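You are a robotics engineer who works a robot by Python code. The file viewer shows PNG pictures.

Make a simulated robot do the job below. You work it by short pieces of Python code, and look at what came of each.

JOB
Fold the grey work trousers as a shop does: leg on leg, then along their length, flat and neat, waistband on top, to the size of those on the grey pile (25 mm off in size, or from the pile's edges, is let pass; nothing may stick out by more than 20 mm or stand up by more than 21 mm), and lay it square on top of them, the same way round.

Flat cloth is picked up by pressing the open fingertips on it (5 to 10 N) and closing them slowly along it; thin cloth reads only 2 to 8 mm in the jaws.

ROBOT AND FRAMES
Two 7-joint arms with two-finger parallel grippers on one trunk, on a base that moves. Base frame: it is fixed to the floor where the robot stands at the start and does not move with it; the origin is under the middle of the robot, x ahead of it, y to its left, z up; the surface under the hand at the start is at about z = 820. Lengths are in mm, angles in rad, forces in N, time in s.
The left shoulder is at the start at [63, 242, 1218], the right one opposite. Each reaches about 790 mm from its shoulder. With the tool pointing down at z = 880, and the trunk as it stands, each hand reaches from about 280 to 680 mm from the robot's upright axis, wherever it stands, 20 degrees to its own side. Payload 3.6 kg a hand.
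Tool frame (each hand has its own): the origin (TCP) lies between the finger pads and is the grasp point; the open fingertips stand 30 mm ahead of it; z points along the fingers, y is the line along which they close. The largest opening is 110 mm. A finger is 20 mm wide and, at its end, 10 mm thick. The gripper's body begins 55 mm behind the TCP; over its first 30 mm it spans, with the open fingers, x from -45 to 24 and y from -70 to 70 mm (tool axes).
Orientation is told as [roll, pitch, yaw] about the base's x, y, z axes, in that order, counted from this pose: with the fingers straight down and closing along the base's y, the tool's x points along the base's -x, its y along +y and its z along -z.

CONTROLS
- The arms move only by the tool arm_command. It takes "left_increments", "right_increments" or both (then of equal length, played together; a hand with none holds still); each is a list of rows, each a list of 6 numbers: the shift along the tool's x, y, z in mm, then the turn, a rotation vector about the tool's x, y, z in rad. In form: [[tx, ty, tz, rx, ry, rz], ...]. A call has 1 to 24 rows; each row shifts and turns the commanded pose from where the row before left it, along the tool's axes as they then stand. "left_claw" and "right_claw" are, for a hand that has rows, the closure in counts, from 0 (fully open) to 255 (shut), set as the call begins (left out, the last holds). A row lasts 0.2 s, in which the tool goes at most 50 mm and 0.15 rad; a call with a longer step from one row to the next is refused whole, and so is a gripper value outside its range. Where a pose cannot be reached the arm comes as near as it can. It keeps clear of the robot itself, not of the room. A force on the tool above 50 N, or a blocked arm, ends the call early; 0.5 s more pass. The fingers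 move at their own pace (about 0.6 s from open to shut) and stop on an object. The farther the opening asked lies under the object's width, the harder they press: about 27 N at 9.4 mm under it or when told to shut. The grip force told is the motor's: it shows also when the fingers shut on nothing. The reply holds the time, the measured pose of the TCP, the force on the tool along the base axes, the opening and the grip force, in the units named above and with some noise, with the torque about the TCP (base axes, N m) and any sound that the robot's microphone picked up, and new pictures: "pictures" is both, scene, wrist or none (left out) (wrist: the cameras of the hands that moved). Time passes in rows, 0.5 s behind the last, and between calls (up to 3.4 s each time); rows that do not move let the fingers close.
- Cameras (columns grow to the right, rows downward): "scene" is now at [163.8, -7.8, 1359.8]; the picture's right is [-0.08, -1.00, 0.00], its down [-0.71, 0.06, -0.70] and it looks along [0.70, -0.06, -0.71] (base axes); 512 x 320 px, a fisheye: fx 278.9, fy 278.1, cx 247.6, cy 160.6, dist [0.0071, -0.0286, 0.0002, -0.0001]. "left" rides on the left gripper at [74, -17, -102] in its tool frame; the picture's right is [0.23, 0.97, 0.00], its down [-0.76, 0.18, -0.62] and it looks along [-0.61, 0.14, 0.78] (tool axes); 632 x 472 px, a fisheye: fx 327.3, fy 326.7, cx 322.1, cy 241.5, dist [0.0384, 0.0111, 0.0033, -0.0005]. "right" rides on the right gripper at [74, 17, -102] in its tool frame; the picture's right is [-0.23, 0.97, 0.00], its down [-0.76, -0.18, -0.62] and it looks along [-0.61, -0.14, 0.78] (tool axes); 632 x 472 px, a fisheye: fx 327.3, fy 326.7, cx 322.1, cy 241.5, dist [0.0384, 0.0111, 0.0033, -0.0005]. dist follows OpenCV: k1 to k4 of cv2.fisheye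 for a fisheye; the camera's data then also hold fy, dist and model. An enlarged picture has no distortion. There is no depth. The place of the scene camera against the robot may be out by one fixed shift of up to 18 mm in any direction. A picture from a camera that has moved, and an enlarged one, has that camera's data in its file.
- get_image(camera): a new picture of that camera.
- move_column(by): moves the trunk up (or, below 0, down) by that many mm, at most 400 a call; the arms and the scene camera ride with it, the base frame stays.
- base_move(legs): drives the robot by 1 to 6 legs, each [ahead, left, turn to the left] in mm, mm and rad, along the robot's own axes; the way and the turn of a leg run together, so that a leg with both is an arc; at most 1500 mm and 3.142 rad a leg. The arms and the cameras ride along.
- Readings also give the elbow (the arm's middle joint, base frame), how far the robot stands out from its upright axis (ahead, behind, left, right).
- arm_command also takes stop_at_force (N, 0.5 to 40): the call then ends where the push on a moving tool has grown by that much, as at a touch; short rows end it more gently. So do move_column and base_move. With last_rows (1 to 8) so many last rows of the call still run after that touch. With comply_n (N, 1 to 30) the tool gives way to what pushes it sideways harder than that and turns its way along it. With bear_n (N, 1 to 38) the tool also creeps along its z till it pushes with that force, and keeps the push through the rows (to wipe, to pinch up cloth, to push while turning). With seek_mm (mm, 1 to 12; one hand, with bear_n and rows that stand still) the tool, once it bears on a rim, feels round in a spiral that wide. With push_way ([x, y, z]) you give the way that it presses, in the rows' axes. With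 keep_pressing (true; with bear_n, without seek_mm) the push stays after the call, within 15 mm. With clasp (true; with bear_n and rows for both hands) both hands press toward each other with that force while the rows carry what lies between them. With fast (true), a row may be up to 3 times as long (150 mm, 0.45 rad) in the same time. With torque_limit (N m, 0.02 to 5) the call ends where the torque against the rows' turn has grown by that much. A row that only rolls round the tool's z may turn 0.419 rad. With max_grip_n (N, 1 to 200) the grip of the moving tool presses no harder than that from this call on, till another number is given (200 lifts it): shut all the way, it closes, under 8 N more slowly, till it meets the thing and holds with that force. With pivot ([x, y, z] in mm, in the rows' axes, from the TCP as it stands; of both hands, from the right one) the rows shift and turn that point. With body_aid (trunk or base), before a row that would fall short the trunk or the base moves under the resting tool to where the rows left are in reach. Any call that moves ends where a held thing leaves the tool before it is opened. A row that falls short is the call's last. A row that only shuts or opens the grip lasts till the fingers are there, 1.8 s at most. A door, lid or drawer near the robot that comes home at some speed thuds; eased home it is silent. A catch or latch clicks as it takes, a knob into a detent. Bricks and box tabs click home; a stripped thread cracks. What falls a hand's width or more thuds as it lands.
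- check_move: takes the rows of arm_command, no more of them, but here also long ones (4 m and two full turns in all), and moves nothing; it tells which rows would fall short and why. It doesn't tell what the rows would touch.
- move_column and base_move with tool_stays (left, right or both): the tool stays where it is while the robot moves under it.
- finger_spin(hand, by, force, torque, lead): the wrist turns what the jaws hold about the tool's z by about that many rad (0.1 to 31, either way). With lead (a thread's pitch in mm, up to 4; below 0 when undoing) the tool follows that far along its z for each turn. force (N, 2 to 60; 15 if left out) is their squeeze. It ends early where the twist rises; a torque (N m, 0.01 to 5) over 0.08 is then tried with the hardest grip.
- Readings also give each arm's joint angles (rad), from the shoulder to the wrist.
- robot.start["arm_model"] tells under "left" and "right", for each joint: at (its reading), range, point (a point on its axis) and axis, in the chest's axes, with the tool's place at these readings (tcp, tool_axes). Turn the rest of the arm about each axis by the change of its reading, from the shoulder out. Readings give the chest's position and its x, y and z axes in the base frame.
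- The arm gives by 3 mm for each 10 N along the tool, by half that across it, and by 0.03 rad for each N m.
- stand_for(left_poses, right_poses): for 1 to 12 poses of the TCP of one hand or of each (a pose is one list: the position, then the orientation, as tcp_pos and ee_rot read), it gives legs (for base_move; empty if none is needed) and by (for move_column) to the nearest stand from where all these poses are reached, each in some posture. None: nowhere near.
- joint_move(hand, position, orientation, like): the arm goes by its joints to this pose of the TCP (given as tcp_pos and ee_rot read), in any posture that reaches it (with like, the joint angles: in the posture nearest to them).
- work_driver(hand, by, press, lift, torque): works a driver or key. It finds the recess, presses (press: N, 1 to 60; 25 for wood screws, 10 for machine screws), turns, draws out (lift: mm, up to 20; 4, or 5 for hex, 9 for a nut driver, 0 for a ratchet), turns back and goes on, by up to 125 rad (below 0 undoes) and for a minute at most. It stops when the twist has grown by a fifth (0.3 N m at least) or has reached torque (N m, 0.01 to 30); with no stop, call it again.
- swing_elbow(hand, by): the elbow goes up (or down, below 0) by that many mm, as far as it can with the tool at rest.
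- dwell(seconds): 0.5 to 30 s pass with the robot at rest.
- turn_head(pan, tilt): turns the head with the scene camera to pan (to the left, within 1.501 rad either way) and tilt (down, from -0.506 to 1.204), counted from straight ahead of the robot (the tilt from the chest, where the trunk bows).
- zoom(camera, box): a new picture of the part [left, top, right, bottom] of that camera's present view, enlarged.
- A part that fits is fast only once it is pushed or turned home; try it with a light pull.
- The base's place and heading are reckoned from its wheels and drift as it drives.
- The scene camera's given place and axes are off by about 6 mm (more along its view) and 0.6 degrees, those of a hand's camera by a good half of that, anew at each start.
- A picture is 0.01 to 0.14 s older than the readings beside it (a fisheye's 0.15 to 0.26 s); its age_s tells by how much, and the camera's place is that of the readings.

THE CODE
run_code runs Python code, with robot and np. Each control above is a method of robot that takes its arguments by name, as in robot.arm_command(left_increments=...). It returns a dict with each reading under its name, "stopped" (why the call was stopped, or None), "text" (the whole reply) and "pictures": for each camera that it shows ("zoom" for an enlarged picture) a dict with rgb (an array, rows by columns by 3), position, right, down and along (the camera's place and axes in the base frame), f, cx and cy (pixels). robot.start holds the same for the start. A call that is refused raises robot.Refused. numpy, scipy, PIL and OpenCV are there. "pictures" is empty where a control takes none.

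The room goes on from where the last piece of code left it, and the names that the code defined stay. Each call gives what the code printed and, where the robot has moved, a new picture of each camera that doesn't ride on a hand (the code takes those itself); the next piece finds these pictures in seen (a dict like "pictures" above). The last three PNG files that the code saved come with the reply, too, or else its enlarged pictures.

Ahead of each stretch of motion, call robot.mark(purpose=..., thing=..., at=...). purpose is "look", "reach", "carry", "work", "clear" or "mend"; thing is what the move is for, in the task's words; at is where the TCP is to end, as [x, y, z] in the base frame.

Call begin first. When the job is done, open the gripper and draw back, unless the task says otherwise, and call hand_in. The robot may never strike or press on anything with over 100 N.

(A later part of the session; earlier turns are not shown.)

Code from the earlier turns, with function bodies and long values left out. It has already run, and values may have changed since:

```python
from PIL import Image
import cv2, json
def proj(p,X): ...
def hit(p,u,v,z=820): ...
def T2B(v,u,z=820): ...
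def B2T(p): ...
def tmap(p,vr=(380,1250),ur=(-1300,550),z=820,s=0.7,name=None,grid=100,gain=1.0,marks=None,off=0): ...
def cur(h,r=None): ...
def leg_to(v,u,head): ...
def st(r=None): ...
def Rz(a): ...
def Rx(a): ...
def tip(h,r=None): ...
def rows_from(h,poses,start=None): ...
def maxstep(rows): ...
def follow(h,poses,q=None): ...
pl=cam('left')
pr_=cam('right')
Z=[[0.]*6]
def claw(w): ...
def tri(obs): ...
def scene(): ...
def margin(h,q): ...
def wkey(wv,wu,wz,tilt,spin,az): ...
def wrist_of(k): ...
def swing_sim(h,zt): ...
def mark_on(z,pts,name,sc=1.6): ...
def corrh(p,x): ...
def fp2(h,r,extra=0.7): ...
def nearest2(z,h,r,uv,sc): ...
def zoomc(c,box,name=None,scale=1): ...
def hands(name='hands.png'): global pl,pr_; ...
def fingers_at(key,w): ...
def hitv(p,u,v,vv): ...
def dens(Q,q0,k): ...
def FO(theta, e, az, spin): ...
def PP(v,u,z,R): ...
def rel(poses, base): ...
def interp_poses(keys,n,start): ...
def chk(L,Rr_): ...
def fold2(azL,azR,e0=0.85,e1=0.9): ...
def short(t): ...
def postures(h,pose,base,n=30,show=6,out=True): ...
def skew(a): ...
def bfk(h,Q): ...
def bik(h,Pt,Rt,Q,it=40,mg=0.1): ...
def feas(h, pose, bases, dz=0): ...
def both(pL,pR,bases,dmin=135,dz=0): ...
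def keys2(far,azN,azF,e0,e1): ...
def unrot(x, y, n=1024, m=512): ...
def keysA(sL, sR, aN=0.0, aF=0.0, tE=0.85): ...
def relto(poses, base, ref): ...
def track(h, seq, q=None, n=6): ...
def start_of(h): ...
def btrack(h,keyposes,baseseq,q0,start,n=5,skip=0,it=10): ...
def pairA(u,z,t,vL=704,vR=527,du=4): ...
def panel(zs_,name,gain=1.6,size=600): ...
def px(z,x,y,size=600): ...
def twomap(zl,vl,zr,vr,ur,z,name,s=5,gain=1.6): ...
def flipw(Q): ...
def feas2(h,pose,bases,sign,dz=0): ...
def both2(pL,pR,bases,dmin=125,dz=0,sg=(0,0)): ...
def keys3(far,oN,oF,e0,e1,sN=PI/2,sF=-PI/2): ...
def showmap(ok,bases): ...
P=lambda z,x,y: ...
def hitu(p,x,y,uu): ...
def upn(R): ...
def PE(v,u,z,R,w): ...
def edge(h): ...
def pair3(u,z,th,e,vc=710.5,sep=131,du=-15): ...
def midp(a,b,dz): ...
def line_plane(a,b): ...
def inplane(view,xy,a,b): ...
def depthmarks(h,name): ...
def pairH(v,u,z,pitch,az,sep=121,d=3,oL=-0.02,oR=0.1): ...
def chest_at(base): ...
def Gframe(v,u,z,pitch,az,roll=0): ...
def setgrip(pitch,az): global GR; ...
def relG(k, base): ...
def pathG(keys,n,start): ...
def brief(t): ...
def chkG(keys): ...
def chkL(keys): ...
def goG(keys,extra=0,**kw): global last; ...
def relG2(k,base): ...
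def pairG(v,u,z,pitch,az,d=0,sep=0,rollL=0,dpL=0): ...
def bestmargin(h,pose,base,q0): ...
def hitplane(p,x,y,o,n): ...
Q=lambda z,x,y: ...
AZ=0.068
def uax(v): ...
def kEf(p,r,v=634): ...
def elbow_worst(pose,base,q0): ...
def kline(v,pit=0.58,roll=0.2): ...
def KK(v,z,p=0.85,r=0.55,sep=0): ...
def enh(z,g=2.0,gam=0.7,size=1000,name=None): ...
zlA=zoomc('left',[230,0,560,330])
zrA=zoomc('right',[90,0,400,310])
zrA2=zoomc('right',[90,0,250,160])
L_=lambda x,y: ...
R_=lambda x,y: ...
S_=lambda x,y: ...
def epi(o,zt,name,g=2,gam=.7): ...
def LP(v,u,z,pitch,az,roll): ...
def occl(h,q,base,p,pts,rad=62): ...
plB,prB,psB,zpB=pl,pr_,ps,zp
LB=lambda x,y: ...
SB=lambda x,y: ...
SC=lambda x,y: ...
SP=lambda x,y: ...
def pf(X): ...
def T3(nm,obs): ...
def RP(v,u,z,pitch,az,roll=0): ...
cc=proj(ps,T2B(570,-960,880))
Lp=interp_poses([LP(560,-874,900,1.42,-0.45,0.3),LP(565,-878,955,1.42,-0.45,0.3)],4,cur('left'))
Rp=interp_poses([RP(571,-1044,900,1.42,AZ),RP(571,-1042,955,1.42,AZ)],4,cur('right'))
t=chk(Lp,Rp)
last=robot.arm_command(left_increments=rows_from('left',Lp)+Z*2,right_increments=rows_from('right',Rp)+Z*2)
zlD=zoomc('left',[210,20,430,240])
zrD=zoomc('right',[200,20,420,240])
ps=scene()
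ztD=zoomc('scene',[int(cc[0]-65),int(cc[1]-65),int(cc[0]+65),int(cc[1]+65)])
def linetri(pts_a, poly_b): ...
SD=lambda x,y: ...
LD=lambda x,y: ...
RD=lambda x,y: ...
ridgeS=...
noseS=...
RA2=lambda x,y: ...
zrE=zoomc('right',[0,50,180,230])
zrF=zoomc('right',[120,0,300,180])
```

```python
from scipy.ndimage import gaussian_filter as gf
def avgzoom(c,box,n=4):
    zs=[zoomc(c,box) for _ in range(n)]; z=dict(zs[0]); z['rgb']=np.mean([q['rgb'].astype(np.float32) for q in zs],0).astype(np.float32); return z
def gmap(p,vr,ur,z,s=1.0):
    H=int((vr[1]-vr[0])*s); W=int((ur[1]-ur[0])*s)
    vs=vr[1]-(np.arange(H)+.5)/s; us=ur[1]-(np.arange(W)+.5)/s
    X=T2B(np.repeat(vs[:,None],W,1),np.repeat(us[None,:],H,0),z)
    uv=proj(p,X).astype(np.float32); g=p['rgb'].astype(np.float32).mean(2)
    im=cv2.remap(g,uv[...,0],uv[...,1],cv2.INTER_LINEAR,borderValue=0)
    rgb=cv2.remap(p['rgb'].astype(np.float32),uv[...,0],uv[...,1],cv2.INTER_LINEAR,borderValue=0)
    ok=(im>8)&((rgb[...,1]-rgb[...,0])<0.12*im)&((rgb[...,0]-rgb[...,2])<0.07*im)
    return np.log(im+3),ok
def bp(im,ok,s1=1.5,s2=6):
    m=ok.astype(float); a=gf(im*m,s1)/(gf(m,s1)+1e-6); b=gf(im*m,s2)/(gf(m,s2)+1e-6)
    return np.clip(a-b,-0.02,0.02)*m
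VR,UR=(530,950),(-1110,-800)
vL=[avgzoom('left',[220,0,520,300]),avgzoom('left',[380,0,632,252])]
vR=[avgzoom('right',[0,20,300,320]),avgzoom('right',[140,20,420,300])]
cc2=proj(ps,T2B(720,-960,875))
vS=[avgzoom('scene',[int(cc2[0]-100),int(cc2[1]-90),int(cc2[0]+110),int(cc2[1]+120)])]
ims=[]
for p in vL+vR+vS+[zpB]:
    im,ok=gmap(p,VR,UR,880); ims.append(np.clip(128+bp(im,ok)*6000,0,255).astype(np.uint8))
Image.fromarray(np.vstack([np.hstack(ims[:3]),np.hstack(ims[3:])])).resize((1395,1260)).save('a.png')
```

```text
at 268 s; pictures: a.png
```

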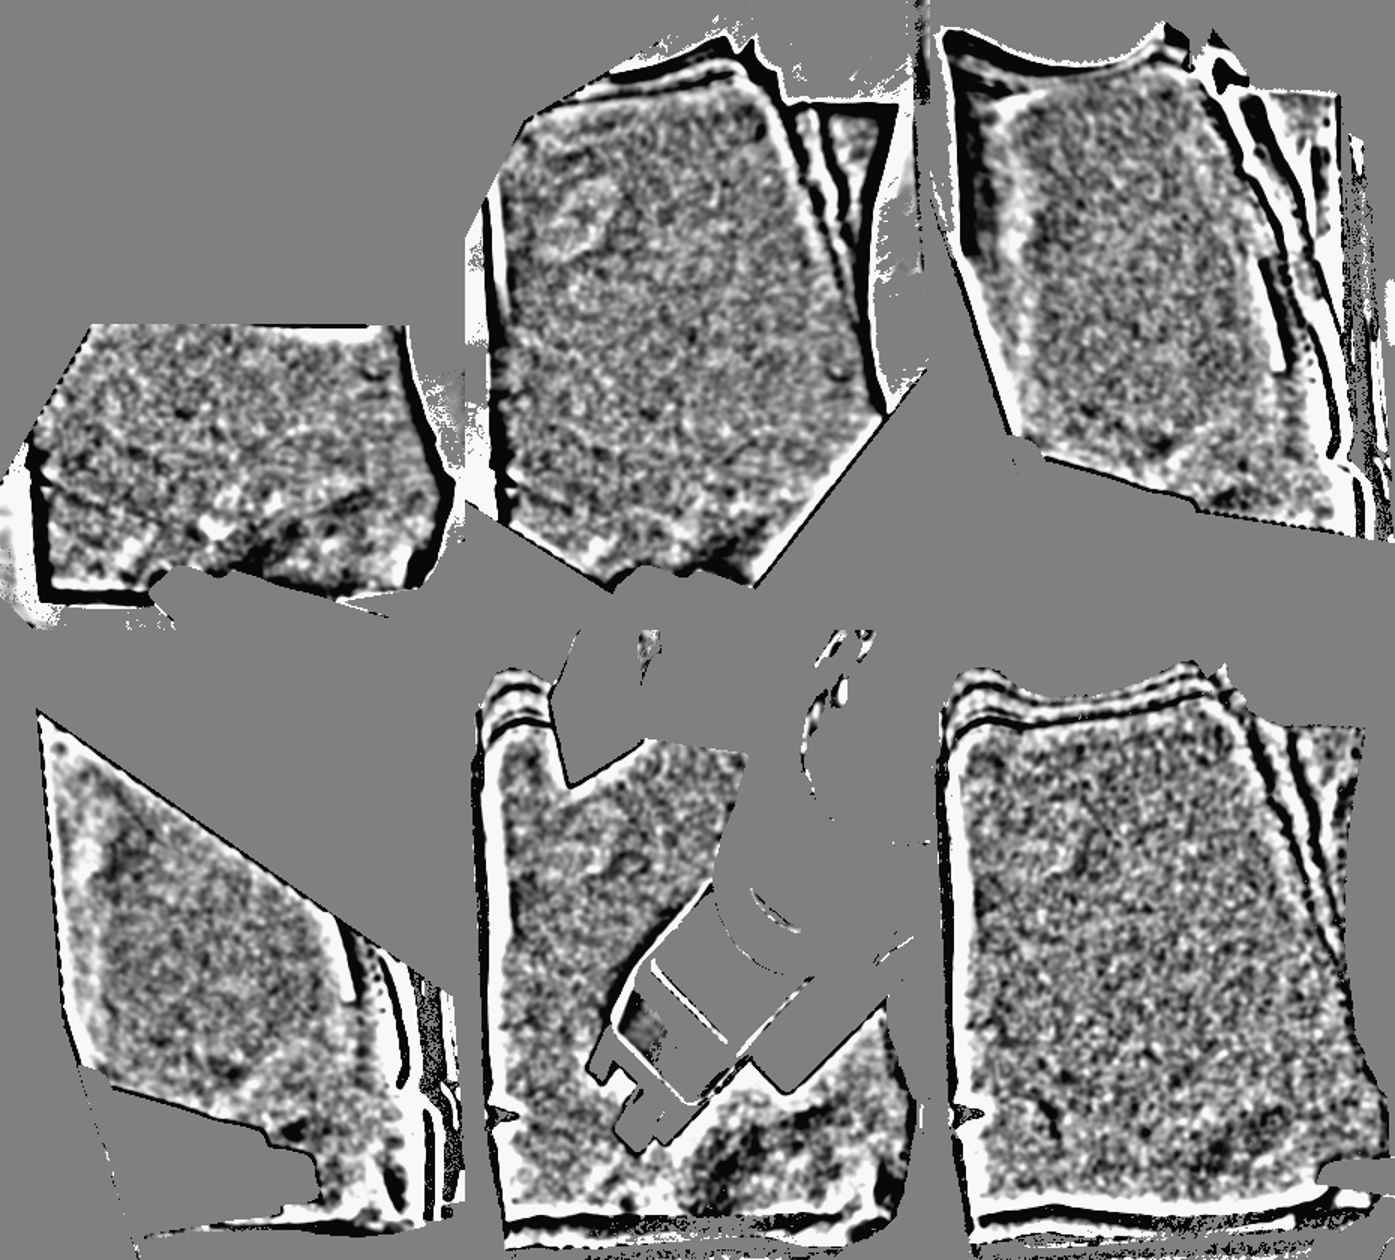

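```python
def sweep(groups,VR,UR,zs=np.arange(858,914,1.5),win=11,s1=1.0,s2=4,name='a.png',step=20,minc=0.15):
    # groups: list of lists of views; views in a group are the same camera
    from scipy.ndimage import binary_erosion
    C=[]
    for z in zs:
        G=[]
        for g in groups:
            num=0;den=0
            for p in g:
                im,ok=gmap(p,VR,UR,z); b=bp(im,ok,s1,s2); ok=binary_erosion(ok,iterations=4); num=num+b*ok; den=den+ok
            G.append((num/np.maximum(den,1),den>0))
        tot=0;cnt=0
        for i in range(len(G)):
            for j in range(i+1,len(G)):
                m=(G[i][1]&G[j][1]).astype(float); a=np.tanh(G[i][0]/0.008)*m; b=np.tanh(G[j][0]/0.008)*m
                w=gf(m,win); n=gf(a*b,win)/np.sqrt(gf(a*a,win)*gf(b*b,win)+1e-9)
                tot=tot+n*w; cnt=cnt+w
        C.append(tot/np.maximum(cnt,0.7))
    C=np.array(C); C=gf(C,(0.8,0,0)); H=zs[C.argmax(0)]; Q=C.max(0)
    col=cv2.applyColorMap(np.clip((H-860)/50*255,0,255).astype(np.uint8),cv2.COLORMAP_JET)[...,::-1].copy(); col[Q<minc]=90
    col=cv2.resize(col,None,fx=3,fy=3,interpolation=cv2.INTER_NEAREST)
    for r in range(step//2,H.shape[0],step):
        for c_ in range(step//2,H.shape[1],step):
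            if Q[r,c_]>=minc: cv2.putText(col,'%d'%(H[r,c_]-800),(c_*3-12,r*3+5),cv2.FONT_HERSHEY_SIMPLEX,0.5,(0,0,0),1,cv2.LINE_AA)
        cv2.putText(col,'%d'%(VR[1]-r),(0,r*3-10),cv2.FONT_HERSHEY_SIMPLEX,0.4,(255,255,255),1)
    for c_ in range(step//2,H.shape[1],step): cv2.putText(col,'%d'%(-(UR[1]-c_)),(c_*3-15,10),cv2.FONT_HERSHEY_SIMPLEX,0.4,(255,255,255),1)
    Image.fromarray(col).save(name); return H,Q
H,Q=sweep([vL,[zpB],vR],VR,UR,name='a.png')
print(np.percentile(Q,[25,50,75]))
```

```text
[0.07474725 0.14403977 0.21288323]
at 268 s; pictures: a.png
```

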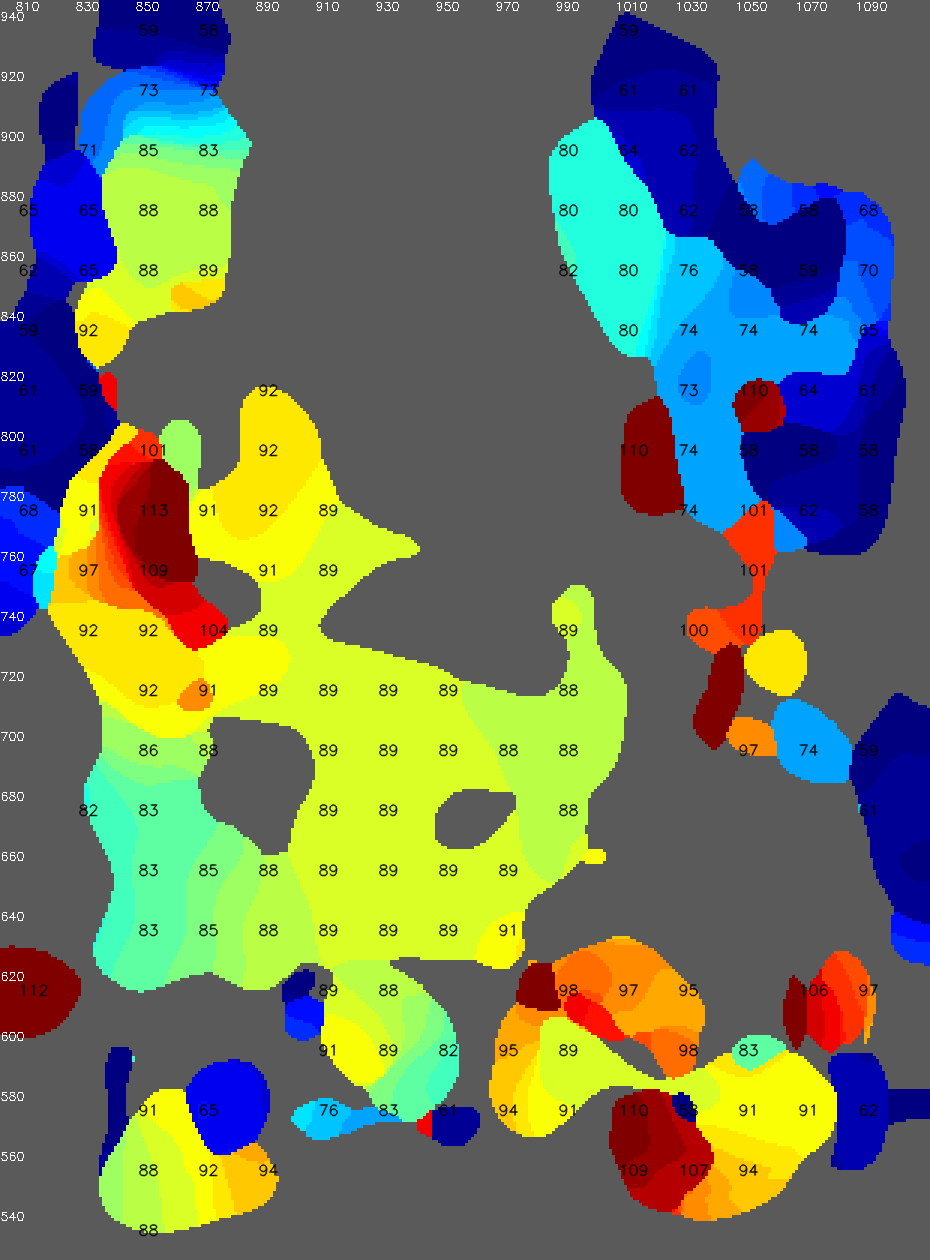

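```python
def bestshift(pa,pb,vr,ur,zs):
    res=[]
    for z in zs:
        a,oa=gmap(pa,vr,ur,z); b,ob=gmap(pb,vr,ur,z); a=np.tanh(bp(a,oa,1,4)/.008).astype(np.float32); b=np.tanh(bp(b,ob,1,4)/.008).astype(np.float32)
        r=cv2.matchTemplate(a,b[8:-8,8:-8],cv2.TM_CCOEFF_NORMED); i=np.unravel_index(r.argmax(),r.shape); res.append((z,round(float(r.max()),2),i[0]-8,i[1]-8))
    return res
for vr,ur in [((640,740),(-990,-880)),((760,870),(-1000,-880)),((660,760),(-1060,-970))]:
    print(vr,ur,'L-S',bestshift(vL[1],zpB,vr,ur,[877,883,889]),'\n   R-S',bestshift(vR[0],zpB,vr,ur,[877,883,889]),'\n   L-R',bestshift(vL[1],vR[0],vr,ur,[877,883,889]),'\n   L-LA',bestshift(vL[1],zlA,vr,ur,[877,883,889]),'\n   R-RA',bestshift(vR[0],zrA,vr,ur,[877,883,889]))
```

```text
(640, 740) (-990, -880) L-S [(877, 0.62, np.int64(7), np.int64(-2)), (883, 0.65, np.int64(4), np.int64(-3)), (889, 0.57, np.int64(2), np.int64(-4))] 
   R-S [(877, 0.11, np.int64(6), np.int64(2)), (883, 0.07, np.int64(-7), np.int64(2)), (889, 0.49, np.int64(1), np.int64(-3))] 
   L-R [(877, 0.07, np.int64(1), np.int64(-4)), (883, 0.44, np.int64(2), np.int64(8)), (889, 0.63, np.int64(1), np.int64(-1))] 
   L-LA [(877, 0.07, np.int64(6), np.int64(8)), (883, 0.6, np.int64(7), np.int64(-1)), (889, 0.63, np.int64(0), np.int64(0))] 
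   R-RA [(877, 0.05, np.int64(-4), np.int64(6)), (883, 0.17, np.int64(8), np.int64(3)), (889, 0.28, np.int64(2), np.int64(0))]
(760, 870) (-1000, -880) L-S [(877, 0.7, np.int64(6), np.int64(-3)), (883, 0.65, np.int64(5), np.int64(-3)), (889, 0.57, np.int64(5), np.int64(-4))] 
   R-S [(877, 0.07, np.int64(7), np.int64(-1)), (883, 0.07, np.int64(-8), np.int64(-8)), (889, 0.25, np.int64(1), np.int64(-3))] 
   L-R [(877, 0.07, np.int64(-3), np.int64(-1)), (883, 0.35, np.int64(4), np.int64(8)), (889, 0.28, np.int64(3), np.int64(-1))] 
   L-LA [(877, 0.08, np.int64(-2), np.int64(8)), (883, 0.47, np.int64(7), np.int64(0)), (889, 0.39, np.int64(0), np.int64(0))] 
   R-RA [(877, 0.07, np.int64(8), np.int64(7)), (883, 0.09, np.int64(-3), np.int64(-6)), (889, 0.26, np.int64(4), np.int64(2))]
(660, 760) (-1060, -970) L-S [(877, 0.62, np.int64(7), np.int64(-2)), (883, 0.61, np.int64(5), np.int64(-4)), (889, 0.54, np.int64(2), np.int64(-5))] 
   R-S [(877, 0.07, np.int64(2), np.int64(5)), (883, 0.08, np.int64(5), np.int64(-2)), (889, 0.32, np.int64(2), np.int64(-3))] 
   L-R [(877, 0.08, np.int64(-7), np.int64(-8)), (883, 0.44, np.int64(2), np.int64(8)), (889, 0.48, np.int64(1), np.int64(-2))] 
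   L-LA [(877, 0.1, np.int64(-3), np.int64(7)), (883, 0.43, np.int64(7), np.int64(-1)), (889, 0.36, np.int64(0), np.int64(0))] 
   R-RA [(877, 0.2, np.int64(5), np.int64(-2)), (883, 0.24, np.int64(-2), np.int64(-3)), (889, 0.47, np.int64(2), np.int64(0))]
at 268 s; pictures: none, as the robot has not moved
```

```python
H,Q=sweep([vL,[zlA]],VR,UR,name='a.png',win=9,minc=0.22,zs=np.arange(866,912,1.0))
H2,Q2=sweep([vL,vR,[zrA]],VR,UR,name='b.png',win=9,minc=0.15,zs=np.arange(866,912,1.0))
```

```text
at 268 s; pictures: a.png, b.png
```

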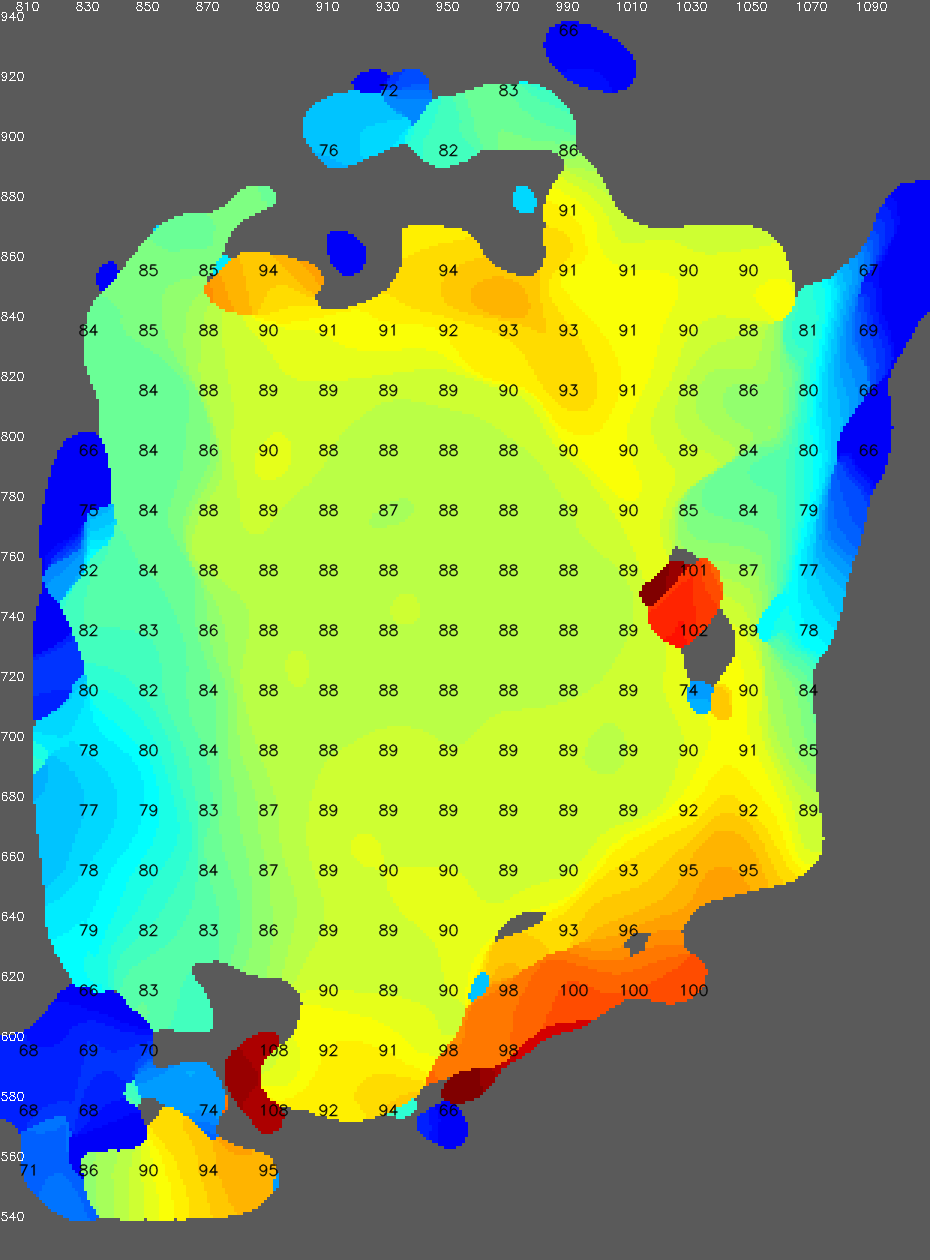

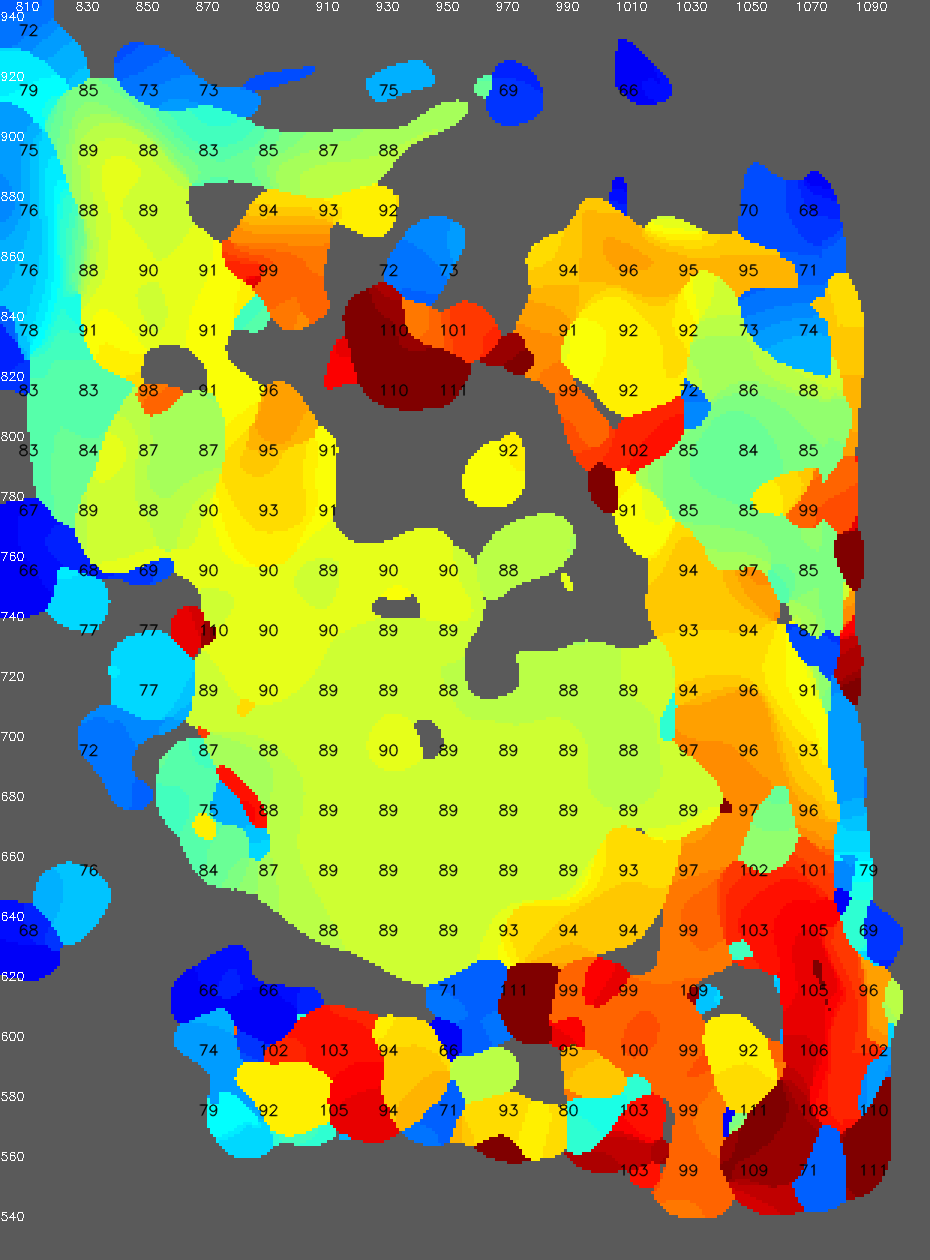

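```python
qL=np.array(last['left_joint angles']); qR=np.array(last['right_joint angles'])
for base2 in [(290,-700,0.0),(290,-700,0.15),(290,-760,0.1),(290,-760,0.0),(290,-780,0.2),(290,-700,-0.15)]:
    for pt in (2.05,2.18):
        out=[]
        for k in [(850,-1052,877),(875,-1050,875),(905,-1048,925)]:
            T=RP(*k,pt,AZ); r=bestmargin('right',T,base2,qR); out.append((round(float(r[1]),1),round(float(r[2]),2)))
        r=bestmargin('right',RP(850,-1052,877,pt,AZ),base2,qR)
        print(base2,pt,out,r[0].round(2),r[3].round())
```

```text
(290, -700, 0.0) 2.05 [(0.0, 0.19), (5.6, 0.16), (25.1, 0.16)] [ 1.66  0.53 -1.57  0.67  2.67 -2.52 -0.52] [  665. -1073.  1103.]
(290, -700, 0.0) 2.18 [(6.3, 0.02), (24.7, 0.16), (44.1, 0.08)] [ 1.62  0.29 -1.4   0.19  2.68 -2.85 -0.49] [  688. -1002.  1095.]
(290, -700, 0.15) 2.05 [(0.0, 0.18), (0.0, 0.19), (1.8, 0.05)] [ 1.67  0.88 -1.62  0.99  2.69 -2.42 -0.47] [  670. -1109.  1111.]
(290, -700, 0.15) 2.18 [(3.7, 0.01), (1.5, 0.01), (21.3, 0.01)] [ 1.63  0.76 -1.6   0.77  2.85 -2.67 -0.36] [  689. -1078.  1100.]
(290, -760, 0.1) 2.05 [(0.0, 0.16), (0.0, 0.18), (1.9, 0.04)] [ 1.65  0.71 -1.58  1.    2.7  -2.41 -0.33] [  677. -1145.  1105.]
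(290, -760, 0.1) 2.18 [(5.6, 0.01), (1.5, 0.01), (22.3, 0.01)] [ 1.62  0.6  -1.54  0.79  2.85 -2.66 -0.23] [  691. -1115.  1095.]
(290, -760, 0.0) 2.05 [(0.0, 0.17), (0.1, 0.25), (18.9, 0.16)] [ 1.65  0.49 -1.56  0.79  2.69 -2.48 -0.37] [  671. -1120.  1102.]
(290, -760, 0.0) 2.18 [(0.3, 0.01), (18.4, 0.1), (38.1, 0.03)] [ 1.64  0.15 -1.54  0.1   2.85 -2.85 -0.42] [  693. -1018.  1094.]
(290, -780, 0.2) 2.05 [(0.0, 0.17), (0.0, 0.17), (1.3, 0.01)] [ 1.63  0.89 -1.55  1.18  2.69 -2.37 -0.26] [  687. -1173.  1104.]
(290, -780, 0.2) 2.18 [(4.3, 0.01), (5.0, 0.01), (19.4, 0.01)] [ 1.64  0.8  -1.61  1.01  2.85 -2.52 -0.22] [  702. -1149.  1103.]
(290, -700, -0.15) 2.05 [(12.9, 0.16), (31.0, 0.16), (50.9, 0.16)] [ 1.65  0.13 -1.4   0.2   2.4  -2.52 -0.75] [  653. -1008.  1104.]
(290, -700, -0.15) 2.18 [(32.2, 0.16), (50.5, 0.16), (70.3, 0.16)] [ 1.64  0.11 -1.37  0.2   2.46 -2.65 -0.63] [  653. -1005.  1101.]
at 268 s; pictures: none, as the robot has not moved
```

```python
for base2 in [(288,-720,0.05),(288,-740,0.05),(288,-720,0.1),(288,-740,0.0),(275,-730,0.1)]:
    for pt in (1.95,2.0):
        out=[]
        for k in [(853,-1052,872),(880,-1050,872),(900,-1048,915)]:
            T=RP(*k,pt,AZ); r=bestmargin('right',T,base2,qR); out.append((round(float(r[1]),1),round(float(r[2]),2)))
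        r=bestmargin('right',RP(853,-1052,872,pt,AZ),base2,qR)
        print(base2,pt,out,r[0].round(2),r[3].round(), 'press mound',bestmargin('right',RP(630,-1055,880,1.45,AZ),base2,qR)[1:])
base2=(288,-725,0.08)
leg=leg_to(*base2); print(leg)
x,y,h=last['robot x, y, heading']; b0=np.array([x,y,0.])
for f in np.linspace(0,1,6):
    th=leg[2]*f; A=np.eye(2) if th==0 else np.array([[np.sin(th)/th,-(1-np.cos(th))/th],[(1-np.cos(th))/th,np.sin(th)/th]])
    d=Rz(h)@np.r_[A@(np.array(leg[:2])*f),0]
    mv=lambda p: B2T(b0+d+Rz(th)@(np.array(p)-b0)).round()
    print(B2T(b0+d)[:2].round(),mv(last['right_elbow']),mv(last['right_tcp_pos']),mv(last['left_tcp_pos']))
print({k:v for k,v in last.items() if 'head' in k or 'stands' in k or 'out' in k})
```

```text
(288, -720, 0.05) 1.95 [(0.0, 0.34), (0.0, 0.39), (0.1, 0.29)] [ 1.59  0.71 -1.42  0.98  2.52 -2.39 -0.43] [  654. -1125.  1093.] press mound (np.float64(0.022207609985010687), np.float64(0.01488487528493776), array([  394.29663001, -1269.21010071,  1129.6710219 ]))
(288, -720, 0.05) 2.0 [(0.0, 0.27), (0.0, 0.34), (4.9, 0.16)] [ 1.62  0.67 -1.49  0.89  2.59 -2.42 -0.45] [  662. -1112.  1098.] press mound (np.float64(0.022207609985010687), np.float64(0.01488487528493776), array([  394.29663001, -1269.21010071,  1129.6710219 ]))
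(288, -740, 0.05) 1.95 [(0.0, 0.34), (0.0, 0.38), (0.0, 0.29)] [ 1.58  0.69 -1.41  1.01  2.52 -2.39 -0.38] [  657. -1139.  1091.] press mound (np.float64(5.59831752753303), np.float64(0.010000000000000231), array([  418.09297171, -1288.22337858,  1135.95708824]))
(288, -740, 0.05) 2.0 [(0.0, 0.27), (0.0, 0.32), (2.6, 0.17)] [ 1.62  0.65 -1.49  0.92  2.6  -2.42 -0.4 ] [  665. -1127.  1096.] press mound (np.float64(5.59831752753303), np.float64(0.010000000000000231), array([  418.09297171, -1288.22337858,  1135.95708824]))
(288, -720, 0.1) 1.95 [(0.0, 0.34), (0.0, 0.37), (0.0, 0.24)] [ 1.57  0.82 -1.4   1.07  2.53 -2.38 -0.41] [  656. -1133.  1093.] press mound (np.float64(4.2988760750620205), np.float64(0.010000000000000231), array([  395.58407511, -1263.06844082,  1152.08637619]))
(288, -720, 0.1) 2.0 [(0.0, 0.27), (0.0, 0.3), (0.1, 0.2)] [ 1.61  0.78 -1.49  0.98  2.6  -2.41 -0.43] [  664. -1122.  1099.] press mound (np.float64(4.2988760750620205), np.float64(0.010000000000000231), array([  395.58407511, -1263.06844082,  1152.08637619]))
(288, -740, 0.0) 1.95 [(0.0, 0.35), (0.0, 0.42), (3.4, 0.17)] [ 1.59  0.58 -1.41  0.91  2.51 -2.4  -0.41] [  654. -1128.  1091.] press mound (np.float64(0.02220250144636846), np.float64(0.014449908932451017), array([  417.82499897, -1291.97870261,  1129.43757875]))
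(288, -740, 0.0) 2.0 [(0.0, 0.28), (0.1, 0.33), (10.9, 0.16)] [ 1.62  0.53 -1.48  0.81  2.58 -2.44 -0.43] [  662. -1114.  1096.] press mound (np.float64(0.02220250144636846), np.float64(0.014449908932451017), array([  417.82499897, -1291.97870261,  1129.43757875]))
(275, -730, 0.1) 1.95 [(0.0, 0.34), (0.0, 0.39), (0.1, 0.29)] [ 1.58  0.75 -1.4   0.98  2.52 -2.39 -0.43] [  654. -1127.  1092.] press mound (np.float64(0.022346564948486074), np.float64(0.01144358206942675), array([  398.45913782, -1273.60245005,  1129.80342958]))
(275, -730, 0.1) 2.0 [(0.0, 0.27), (0.0, 0.34), (5.3, 0.16)] [ 1.61  0.71 -1.48  0.88  2.59 -2.43 -0.44] [  662. -1114.  1097.] press mound (np.float64(0.022346564948486074), np.float64(0.01144358206942675), array([  398.45913782, -1273.60245005,  1129.80342958]))
[163.73802022914614, -86.36172758859277, 0.6279999999999999]
[ 151. -605.] [  260. -1129.  1161.] [  568. -1044.   976.] [ 564. -876.  978.]
[ 172. -636.] [  346. -1142.  1161.] [  641. -1019.   976.] [ 615. -852.  978.]
[ 196. -663.] [  433. -1144.  1161.] [ 710. -985.  976.] [ 664. -823.  978.]
[ 224. -688.] [  519. -1135.  1161.] [ 774. -943.  976.] [ 708. -787.  978.]
[ 255. -708.] [  603. -1115.  1161.] [ 832. -892.  976.] [ 747. -747.  978.]
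[ 288. -725.] [  685. -1085.  1161.] [ 884. -835.  976.] [ 781. -701.  978.]
{"left joints allow a turn about the tool's z of": [5.236, -0.698], "right joints allow a turn about the tool's z of": [4.363, -2.618], 'robot x, y, heading': [-15.2, -623.4, -0.817], 'stands out': [640.0, 300.0, 320.0, 460.0], 'head pan, tilt': [0.002, 0.85]}
at 268 s; pictures: none, as the robot has not moved
```

```python
robot.mark(purpose="reach",thing="far fold of the grey work trousers",at=[float(x) for x in RP(853,-1052,874,1.97,AZ)[0]])
last=robot.base_move(legs=[leg]); st()
last=robot.turn_head(pan=-0.75,tilt=0.95); st()
ps=scene(); hands()
c=proj(ps,T2B(750,-960,875)); print(c,B2T(ps['position']))
zp=zoomc('scene',[int(c[0]-135),int(c[1]-135),int(c[0]+135),int(c[1]+135)],'zp.png',2)
```

```text
t 270.8 stopped None base [ 291. -724.] 0.055 chest z 1137.8
  left [ 781.9 -716.9  977.3] F [0.2, 0.1, 0.2] T [-0.01, 0.03, -0.01] w 0.0 g 21.6 q [2.021, 0.162, -1.772, 1.634, -1.957, 1.632, 2.314] el [ 669. -441. 1207.]
  right [ 881.1 -853.3  976.3] F [-0.3, 0.0, 0.0] T [-0.01, -0.04, -0.01] w 0.0 g 21.4 q [1.869, 0.592, -1.632, 1.48, 2.215, -1.7, -0.845] el [  675. -1098.  1160.]
t 272.2 stopped None base [ 291. -724.] 0.055 chest z 1137.8
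  left [ 782.  -717.3  977.1] F [0.4, 0.1, 0.2] T [-0.02, 0.06, -0.01] w 0.0 g 21.6 q [2.021, 0.162, -1.772, 1.634, -1.957, 1.632, 2.316] el [ 670. -442. 1207.]
  right [ 881.1 -853.7  976. ] F [-0.3, 0.0, -0.1] T [0.0, -0.05, -0.01] w 0.0 g 21.1 q [1.869, 0.593, -1.632, 1.48, 2.213, -1.7, -0.845] el [  675. -1098.  1160.]
[218.55552014 131.36796613] [ 465.78606433 -782.79915428 1252.38897272]
Traceback (most recent call last):
  File "code217", line 6, in <module>
    zp=zoomc('scene',[int(c[0]-135),int(c[1]-135),int(c[0]+135),int(c[1]+135)],'zp.png',2)
  File "code53", line 22, in zoomc
    z=zoom(c,box,name,scale); return corr(z,XS) if c=='scene' else corrh(z,XH[c])
  File "code38", line 3, in zoom
    z=robot.zoom(camera=c,box=box)['pictures']['zoom']
      ~~~~~~~~~~^^^^^^^^^^^^^^^^^^
Refused: -3 is not a number from 0 to 320
at 272 s; pictures: scene, hands.png
```

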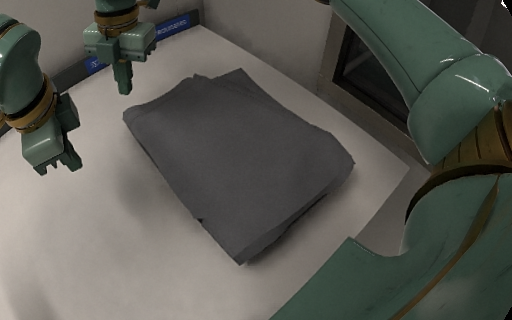

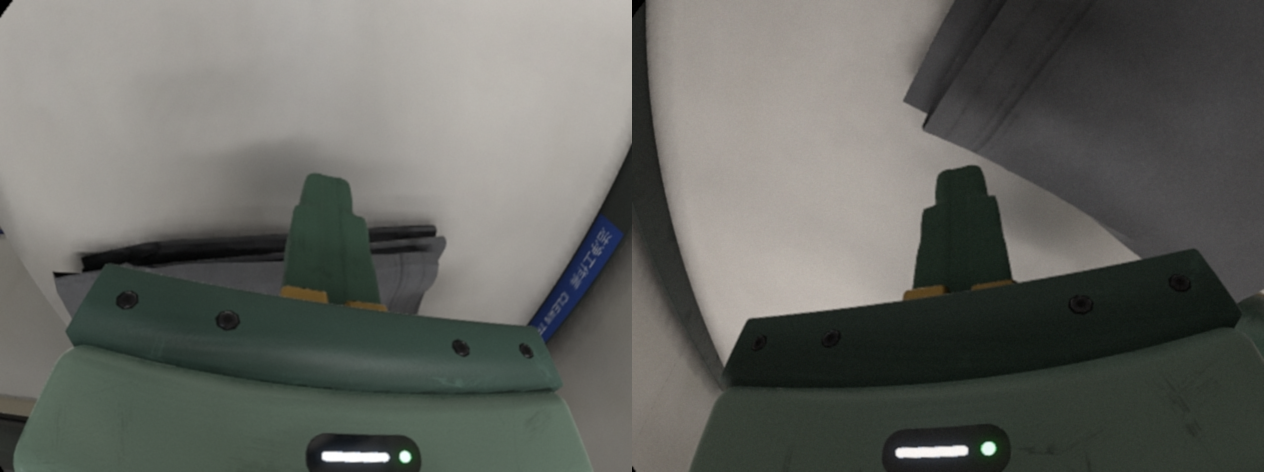

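```python
zpG=zoomc('scene',[105,15,375,285],'zp.png',2); psG=ps
tmap(zpG,(500,980),(-1150,-770),880,2.2,'map.png',50,2.0)
zlG=zoomc('left',[380,190,480,290]); zlG2=zoomc('left',[40,210,140,310]); zrG=zoomc('right',[240,0,420,180])
Image.fromarray(np.hstack([np.array(enh(z_,2.2,.8,600)) for z_ in (zlG2,zlG,zrG)])).save('c.png')
```

```text
at 272 s; pictures: zp.png, map.png, c.png
```

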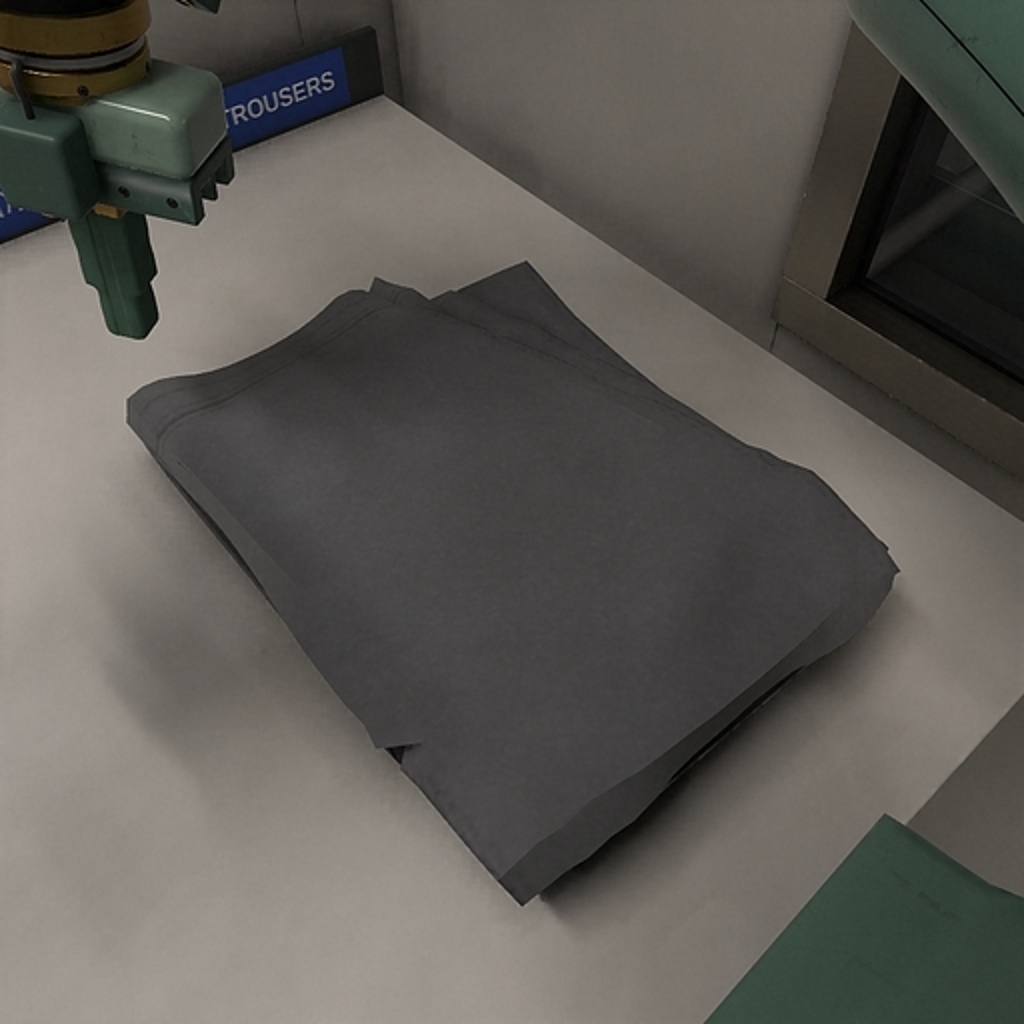

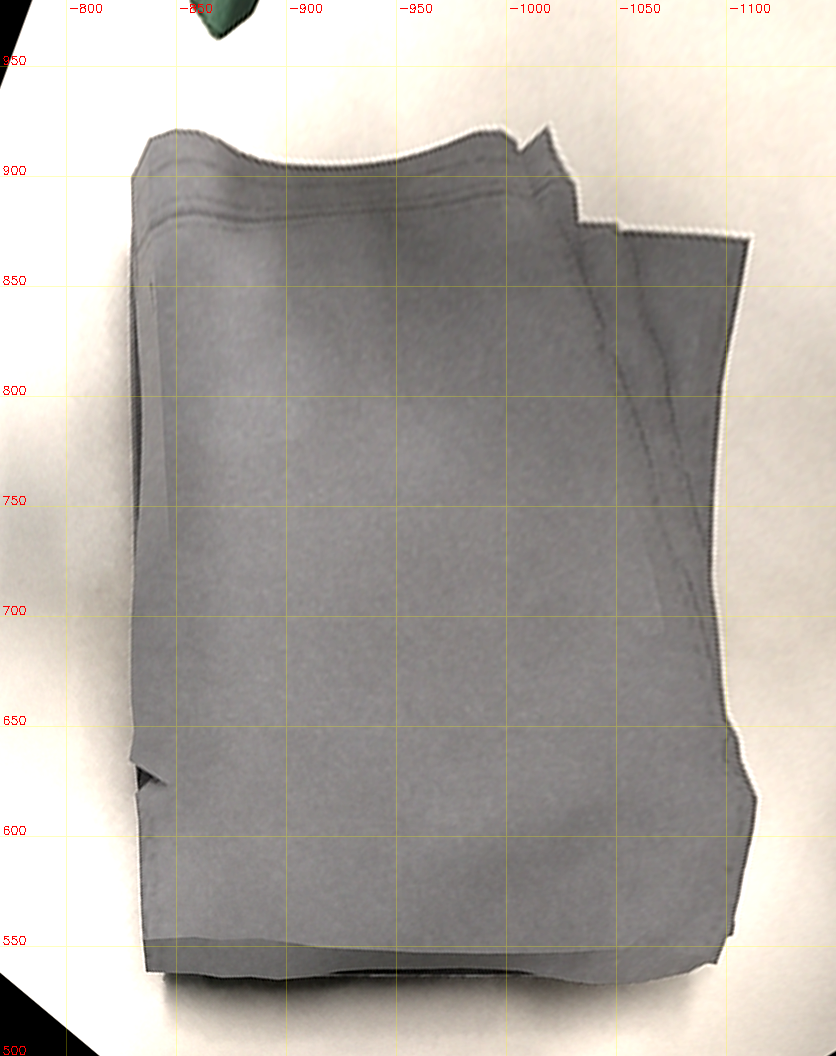

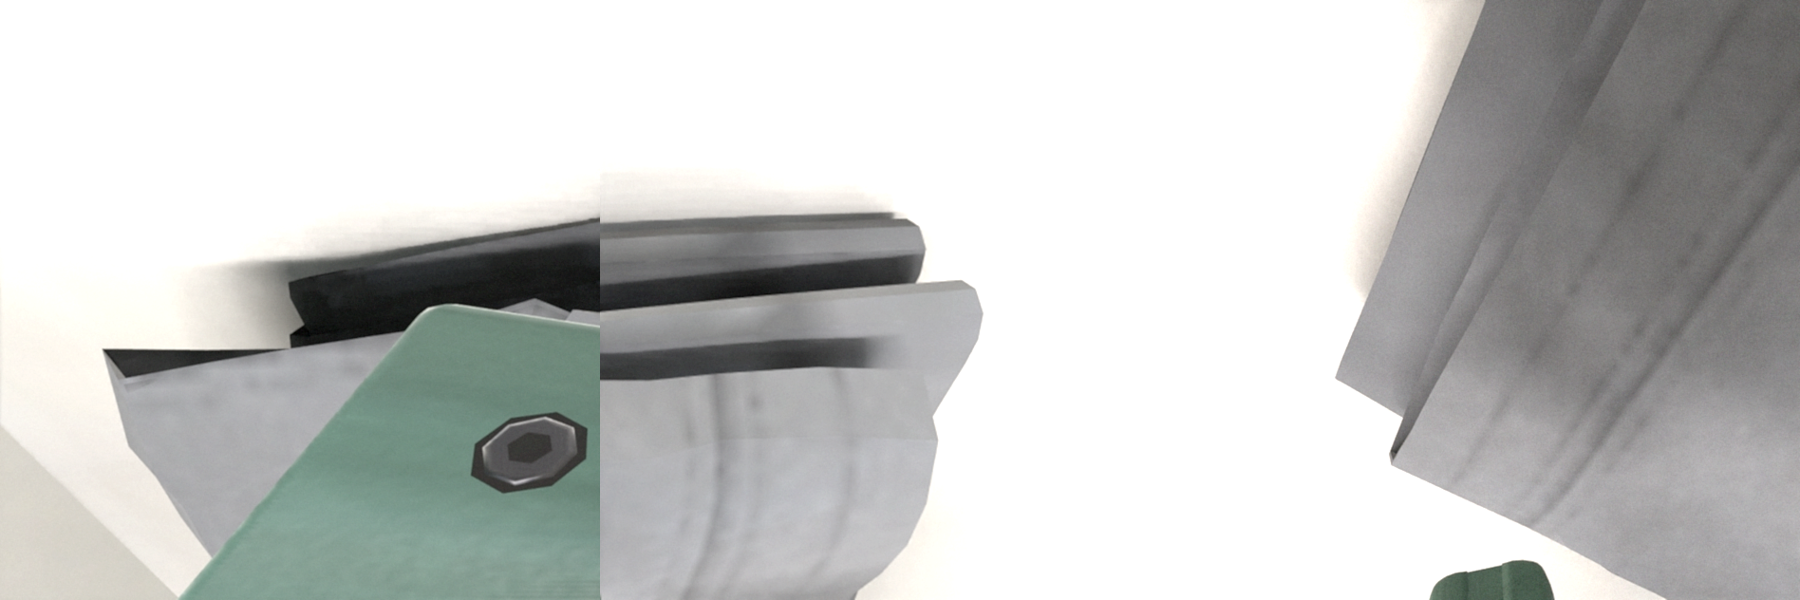

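```python
SG=lambda x,y: px(zpG,x,y,1024); LG=lambda x,y: px(zlG,x-600,y,600); LG2=lambda x,y: px(zlG2,x,y,600); RG=lambda x,y: px(zrG,x-1200,y,600)
print('wbL up',tri([SG(127,399),LG(937,440),RG(1392,464)]))
print('wbL up',tri([LG(937,440),RG(1392,464)]))
print('pile wbL',tri([LG(975,288),RG(1336,377)]),tri([LG(963,281),RG(1336,377)]))
print('ALnose',tri([SG(523,905),LG2(103,349)]),'ALridge',tri([SG(499,881),LG2(126,378)]))
old=np.array([(915.3,-816.2,881.6),(926.7,-996.4,881.8),(870.5,-1079,889),(554.8,-1092.7,870.7),(544.9,-830.3,863.3),(557.6,-826.5,875.6),(640,-817.8,873.8),(623,-1086.5,896.8)])
obs=[(127,399),(376,277),(526,262),(900,571),(523,905),(499,881),(376,746),(812,472)]
new=np.array([B2T(hit(*SG(*o),z[2])) for o,z in zip(obs,old)])
def fit2(a,b):
    ca,cb=a.mean(0),b.mean(0); A,B=a-ca,b-cb; th=np.arctan2((A[:,0]*B[:,1]-A[:,1]*B[:,0]).sum(),(A*B).sum()); R=np.array([[np.cos(th),-np.sin(th)],[np.sin(th),np.cos(th)]])
    return th,R,cb-R@ca,(A@R.T-B)
thG,RG_,tG,res=fit2(old[:,:2],new[:,:2]); print(thG,res.round(1)); print(new.round(1)); print((new-old).round(1))
```

```text
wbL up (array([ 909.6, -834. ,  884.7]), array([3.3, 2.4, 1.7]))
wbL up (array([ 909.2, -831.5,  883.9]), array([0.3, 0.3]))
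pile wbL (array([ 930.7, -827.4,  850.3]), array([0.1, 0.1])) (array([ 930.1, -827. ,  848.4]), array([0.8, 0.8]))
ALnose (array([ 540.9, -839.3,  863.5]), array([0.3, 0.3])) ALridge (array([ 552.9, -836.3,  875.3]), array([0.1, 0.1]))
-0.034231196023460274 [[-2.1 -0.6]
 [-0.8 -1. ]
 [-0.7  1.8]
 [-0.5  0.9]
 [ 0.5 -0.2]
 [ 1.7 -0.3]
 [-0.4 -0.3]
 [ 2.1 -0.2]]
[[  914.4  -837.8   881.6]
 [  918.3 -1017.8   881.8]
 [  859.2 -1101.3   889. ]
 [  543.1 -1103.2   870.7]
 [  541.2  -839.6   863.3]
 [  552.8  -836.2   875.6]
 [  637.5  -830.2   873.8]
 [  608.9 -1098.3   896.8]]
[[ -0.9 -21.6   0. ]
 [ -8.4 -21.4   0. ]
 [-11.3 -22.3   0. ]
 [-11.7 -10.5   0. ]
 [ -3.7  -9.3   0. ]
 [ -4.8  -9.7   0. ]
 [ -2.5 -12.4   0. ]
 [-14.1 -11.8   0. ]]
at 272 s; pictures: none, as the robot has not moved
```

```python
AZ2=0.034; PT=1.97
ax=np.array([np.cos(PT),0,-np.sin(PT)])
G0=np.array([839,-1070,874.])
pre=G0-ax*52
Rp=interp_poses([RP(868,-1020,950,1.85,0.15),RP(*pre,PT,AZ2)],10,cur('right'))
t=chk(None,Rp); print(brief(t),maxstep(rows_from('right',Rp)))
fl=follow('right',Rp); print([f[2][1].round() for f in fl], fl[-1][0].round(2))
print(brief(chk(None,Rp+interp_poses([RP(*G0,PT,AZ2),RP(G0[0]+30,G0[1]+1,G0[2]-3,PT,AZ2),RP(G0[0]+50,G0[1]+1,G0[2]+40,PT-0.05,AZ2)],6,Rp[-1]))))
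if 'every row' in t:
    robot.mark(purpose="reach",thing="far fold of the grey work trousers",at=[float(x) for x in RP(*G0,PT,AZ2)[0]])
    last=robot.arm_command(right_increments=rows_from('right',Rp)+Z*2,right_claw=claw(40)); st(); print(tip('right'))
hands(); ps=scene()
zrH=zoomc('right',[180,20,440,280]); enh(zrH,2.5,.7,1000,'a.png')
c=proj(ps,T2B(860,-1070,890)); zsH=zoomc('scene',[int(c[0]-45),int(c[1]-45),int(c[0]+45),int(c[1]+45)]); enh(zsH,2.5,.7,1000,'b.png')
```

```text
OK (np.float64(28.1), np.float64(0.084))
[np.float64(-1104.0), np.float64(-1109.0), np.float64(-1114.0), np.float64(-1118.0), np.float64(-1121.0), np.float64(-1124.0), np.float64(-1124.0), np.float64(-1124.0), np.float64(-1126.0), np.float64(-1124.0)] [ 1.91  0.68 -1.94  0.91  2.8  -2.26 -0.58]
OK
t 275.4 stopped None base [ 291. -724.] 0.055 chest z 1137.8
  left [ 782.1 -717.3  977.1] F [0.4, 0.1, 0.2] T [-0.01, 0.05, -0.02] w 0.0 g 21.1 q [2.021, 0.162, -1.772, 1.634, -1.957, 1.632, 2.316] el [ 670. -442. 1207.]
  right [  871.7 -1072.2   949.7] F [0.0, -0.4, 0.0] T [0.05, 0.02, 0.0] w 39.9 g 0.1 q [1.894, 0.684, -1.906, 0.904, 2.794, -2.279, -0.562] el [  661. -1125.  1157.]
[  859.88514214 -1070.31288747   922.1891839 ]
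at 275 s; pictures: scene, hands.png, a.png, b.png
```

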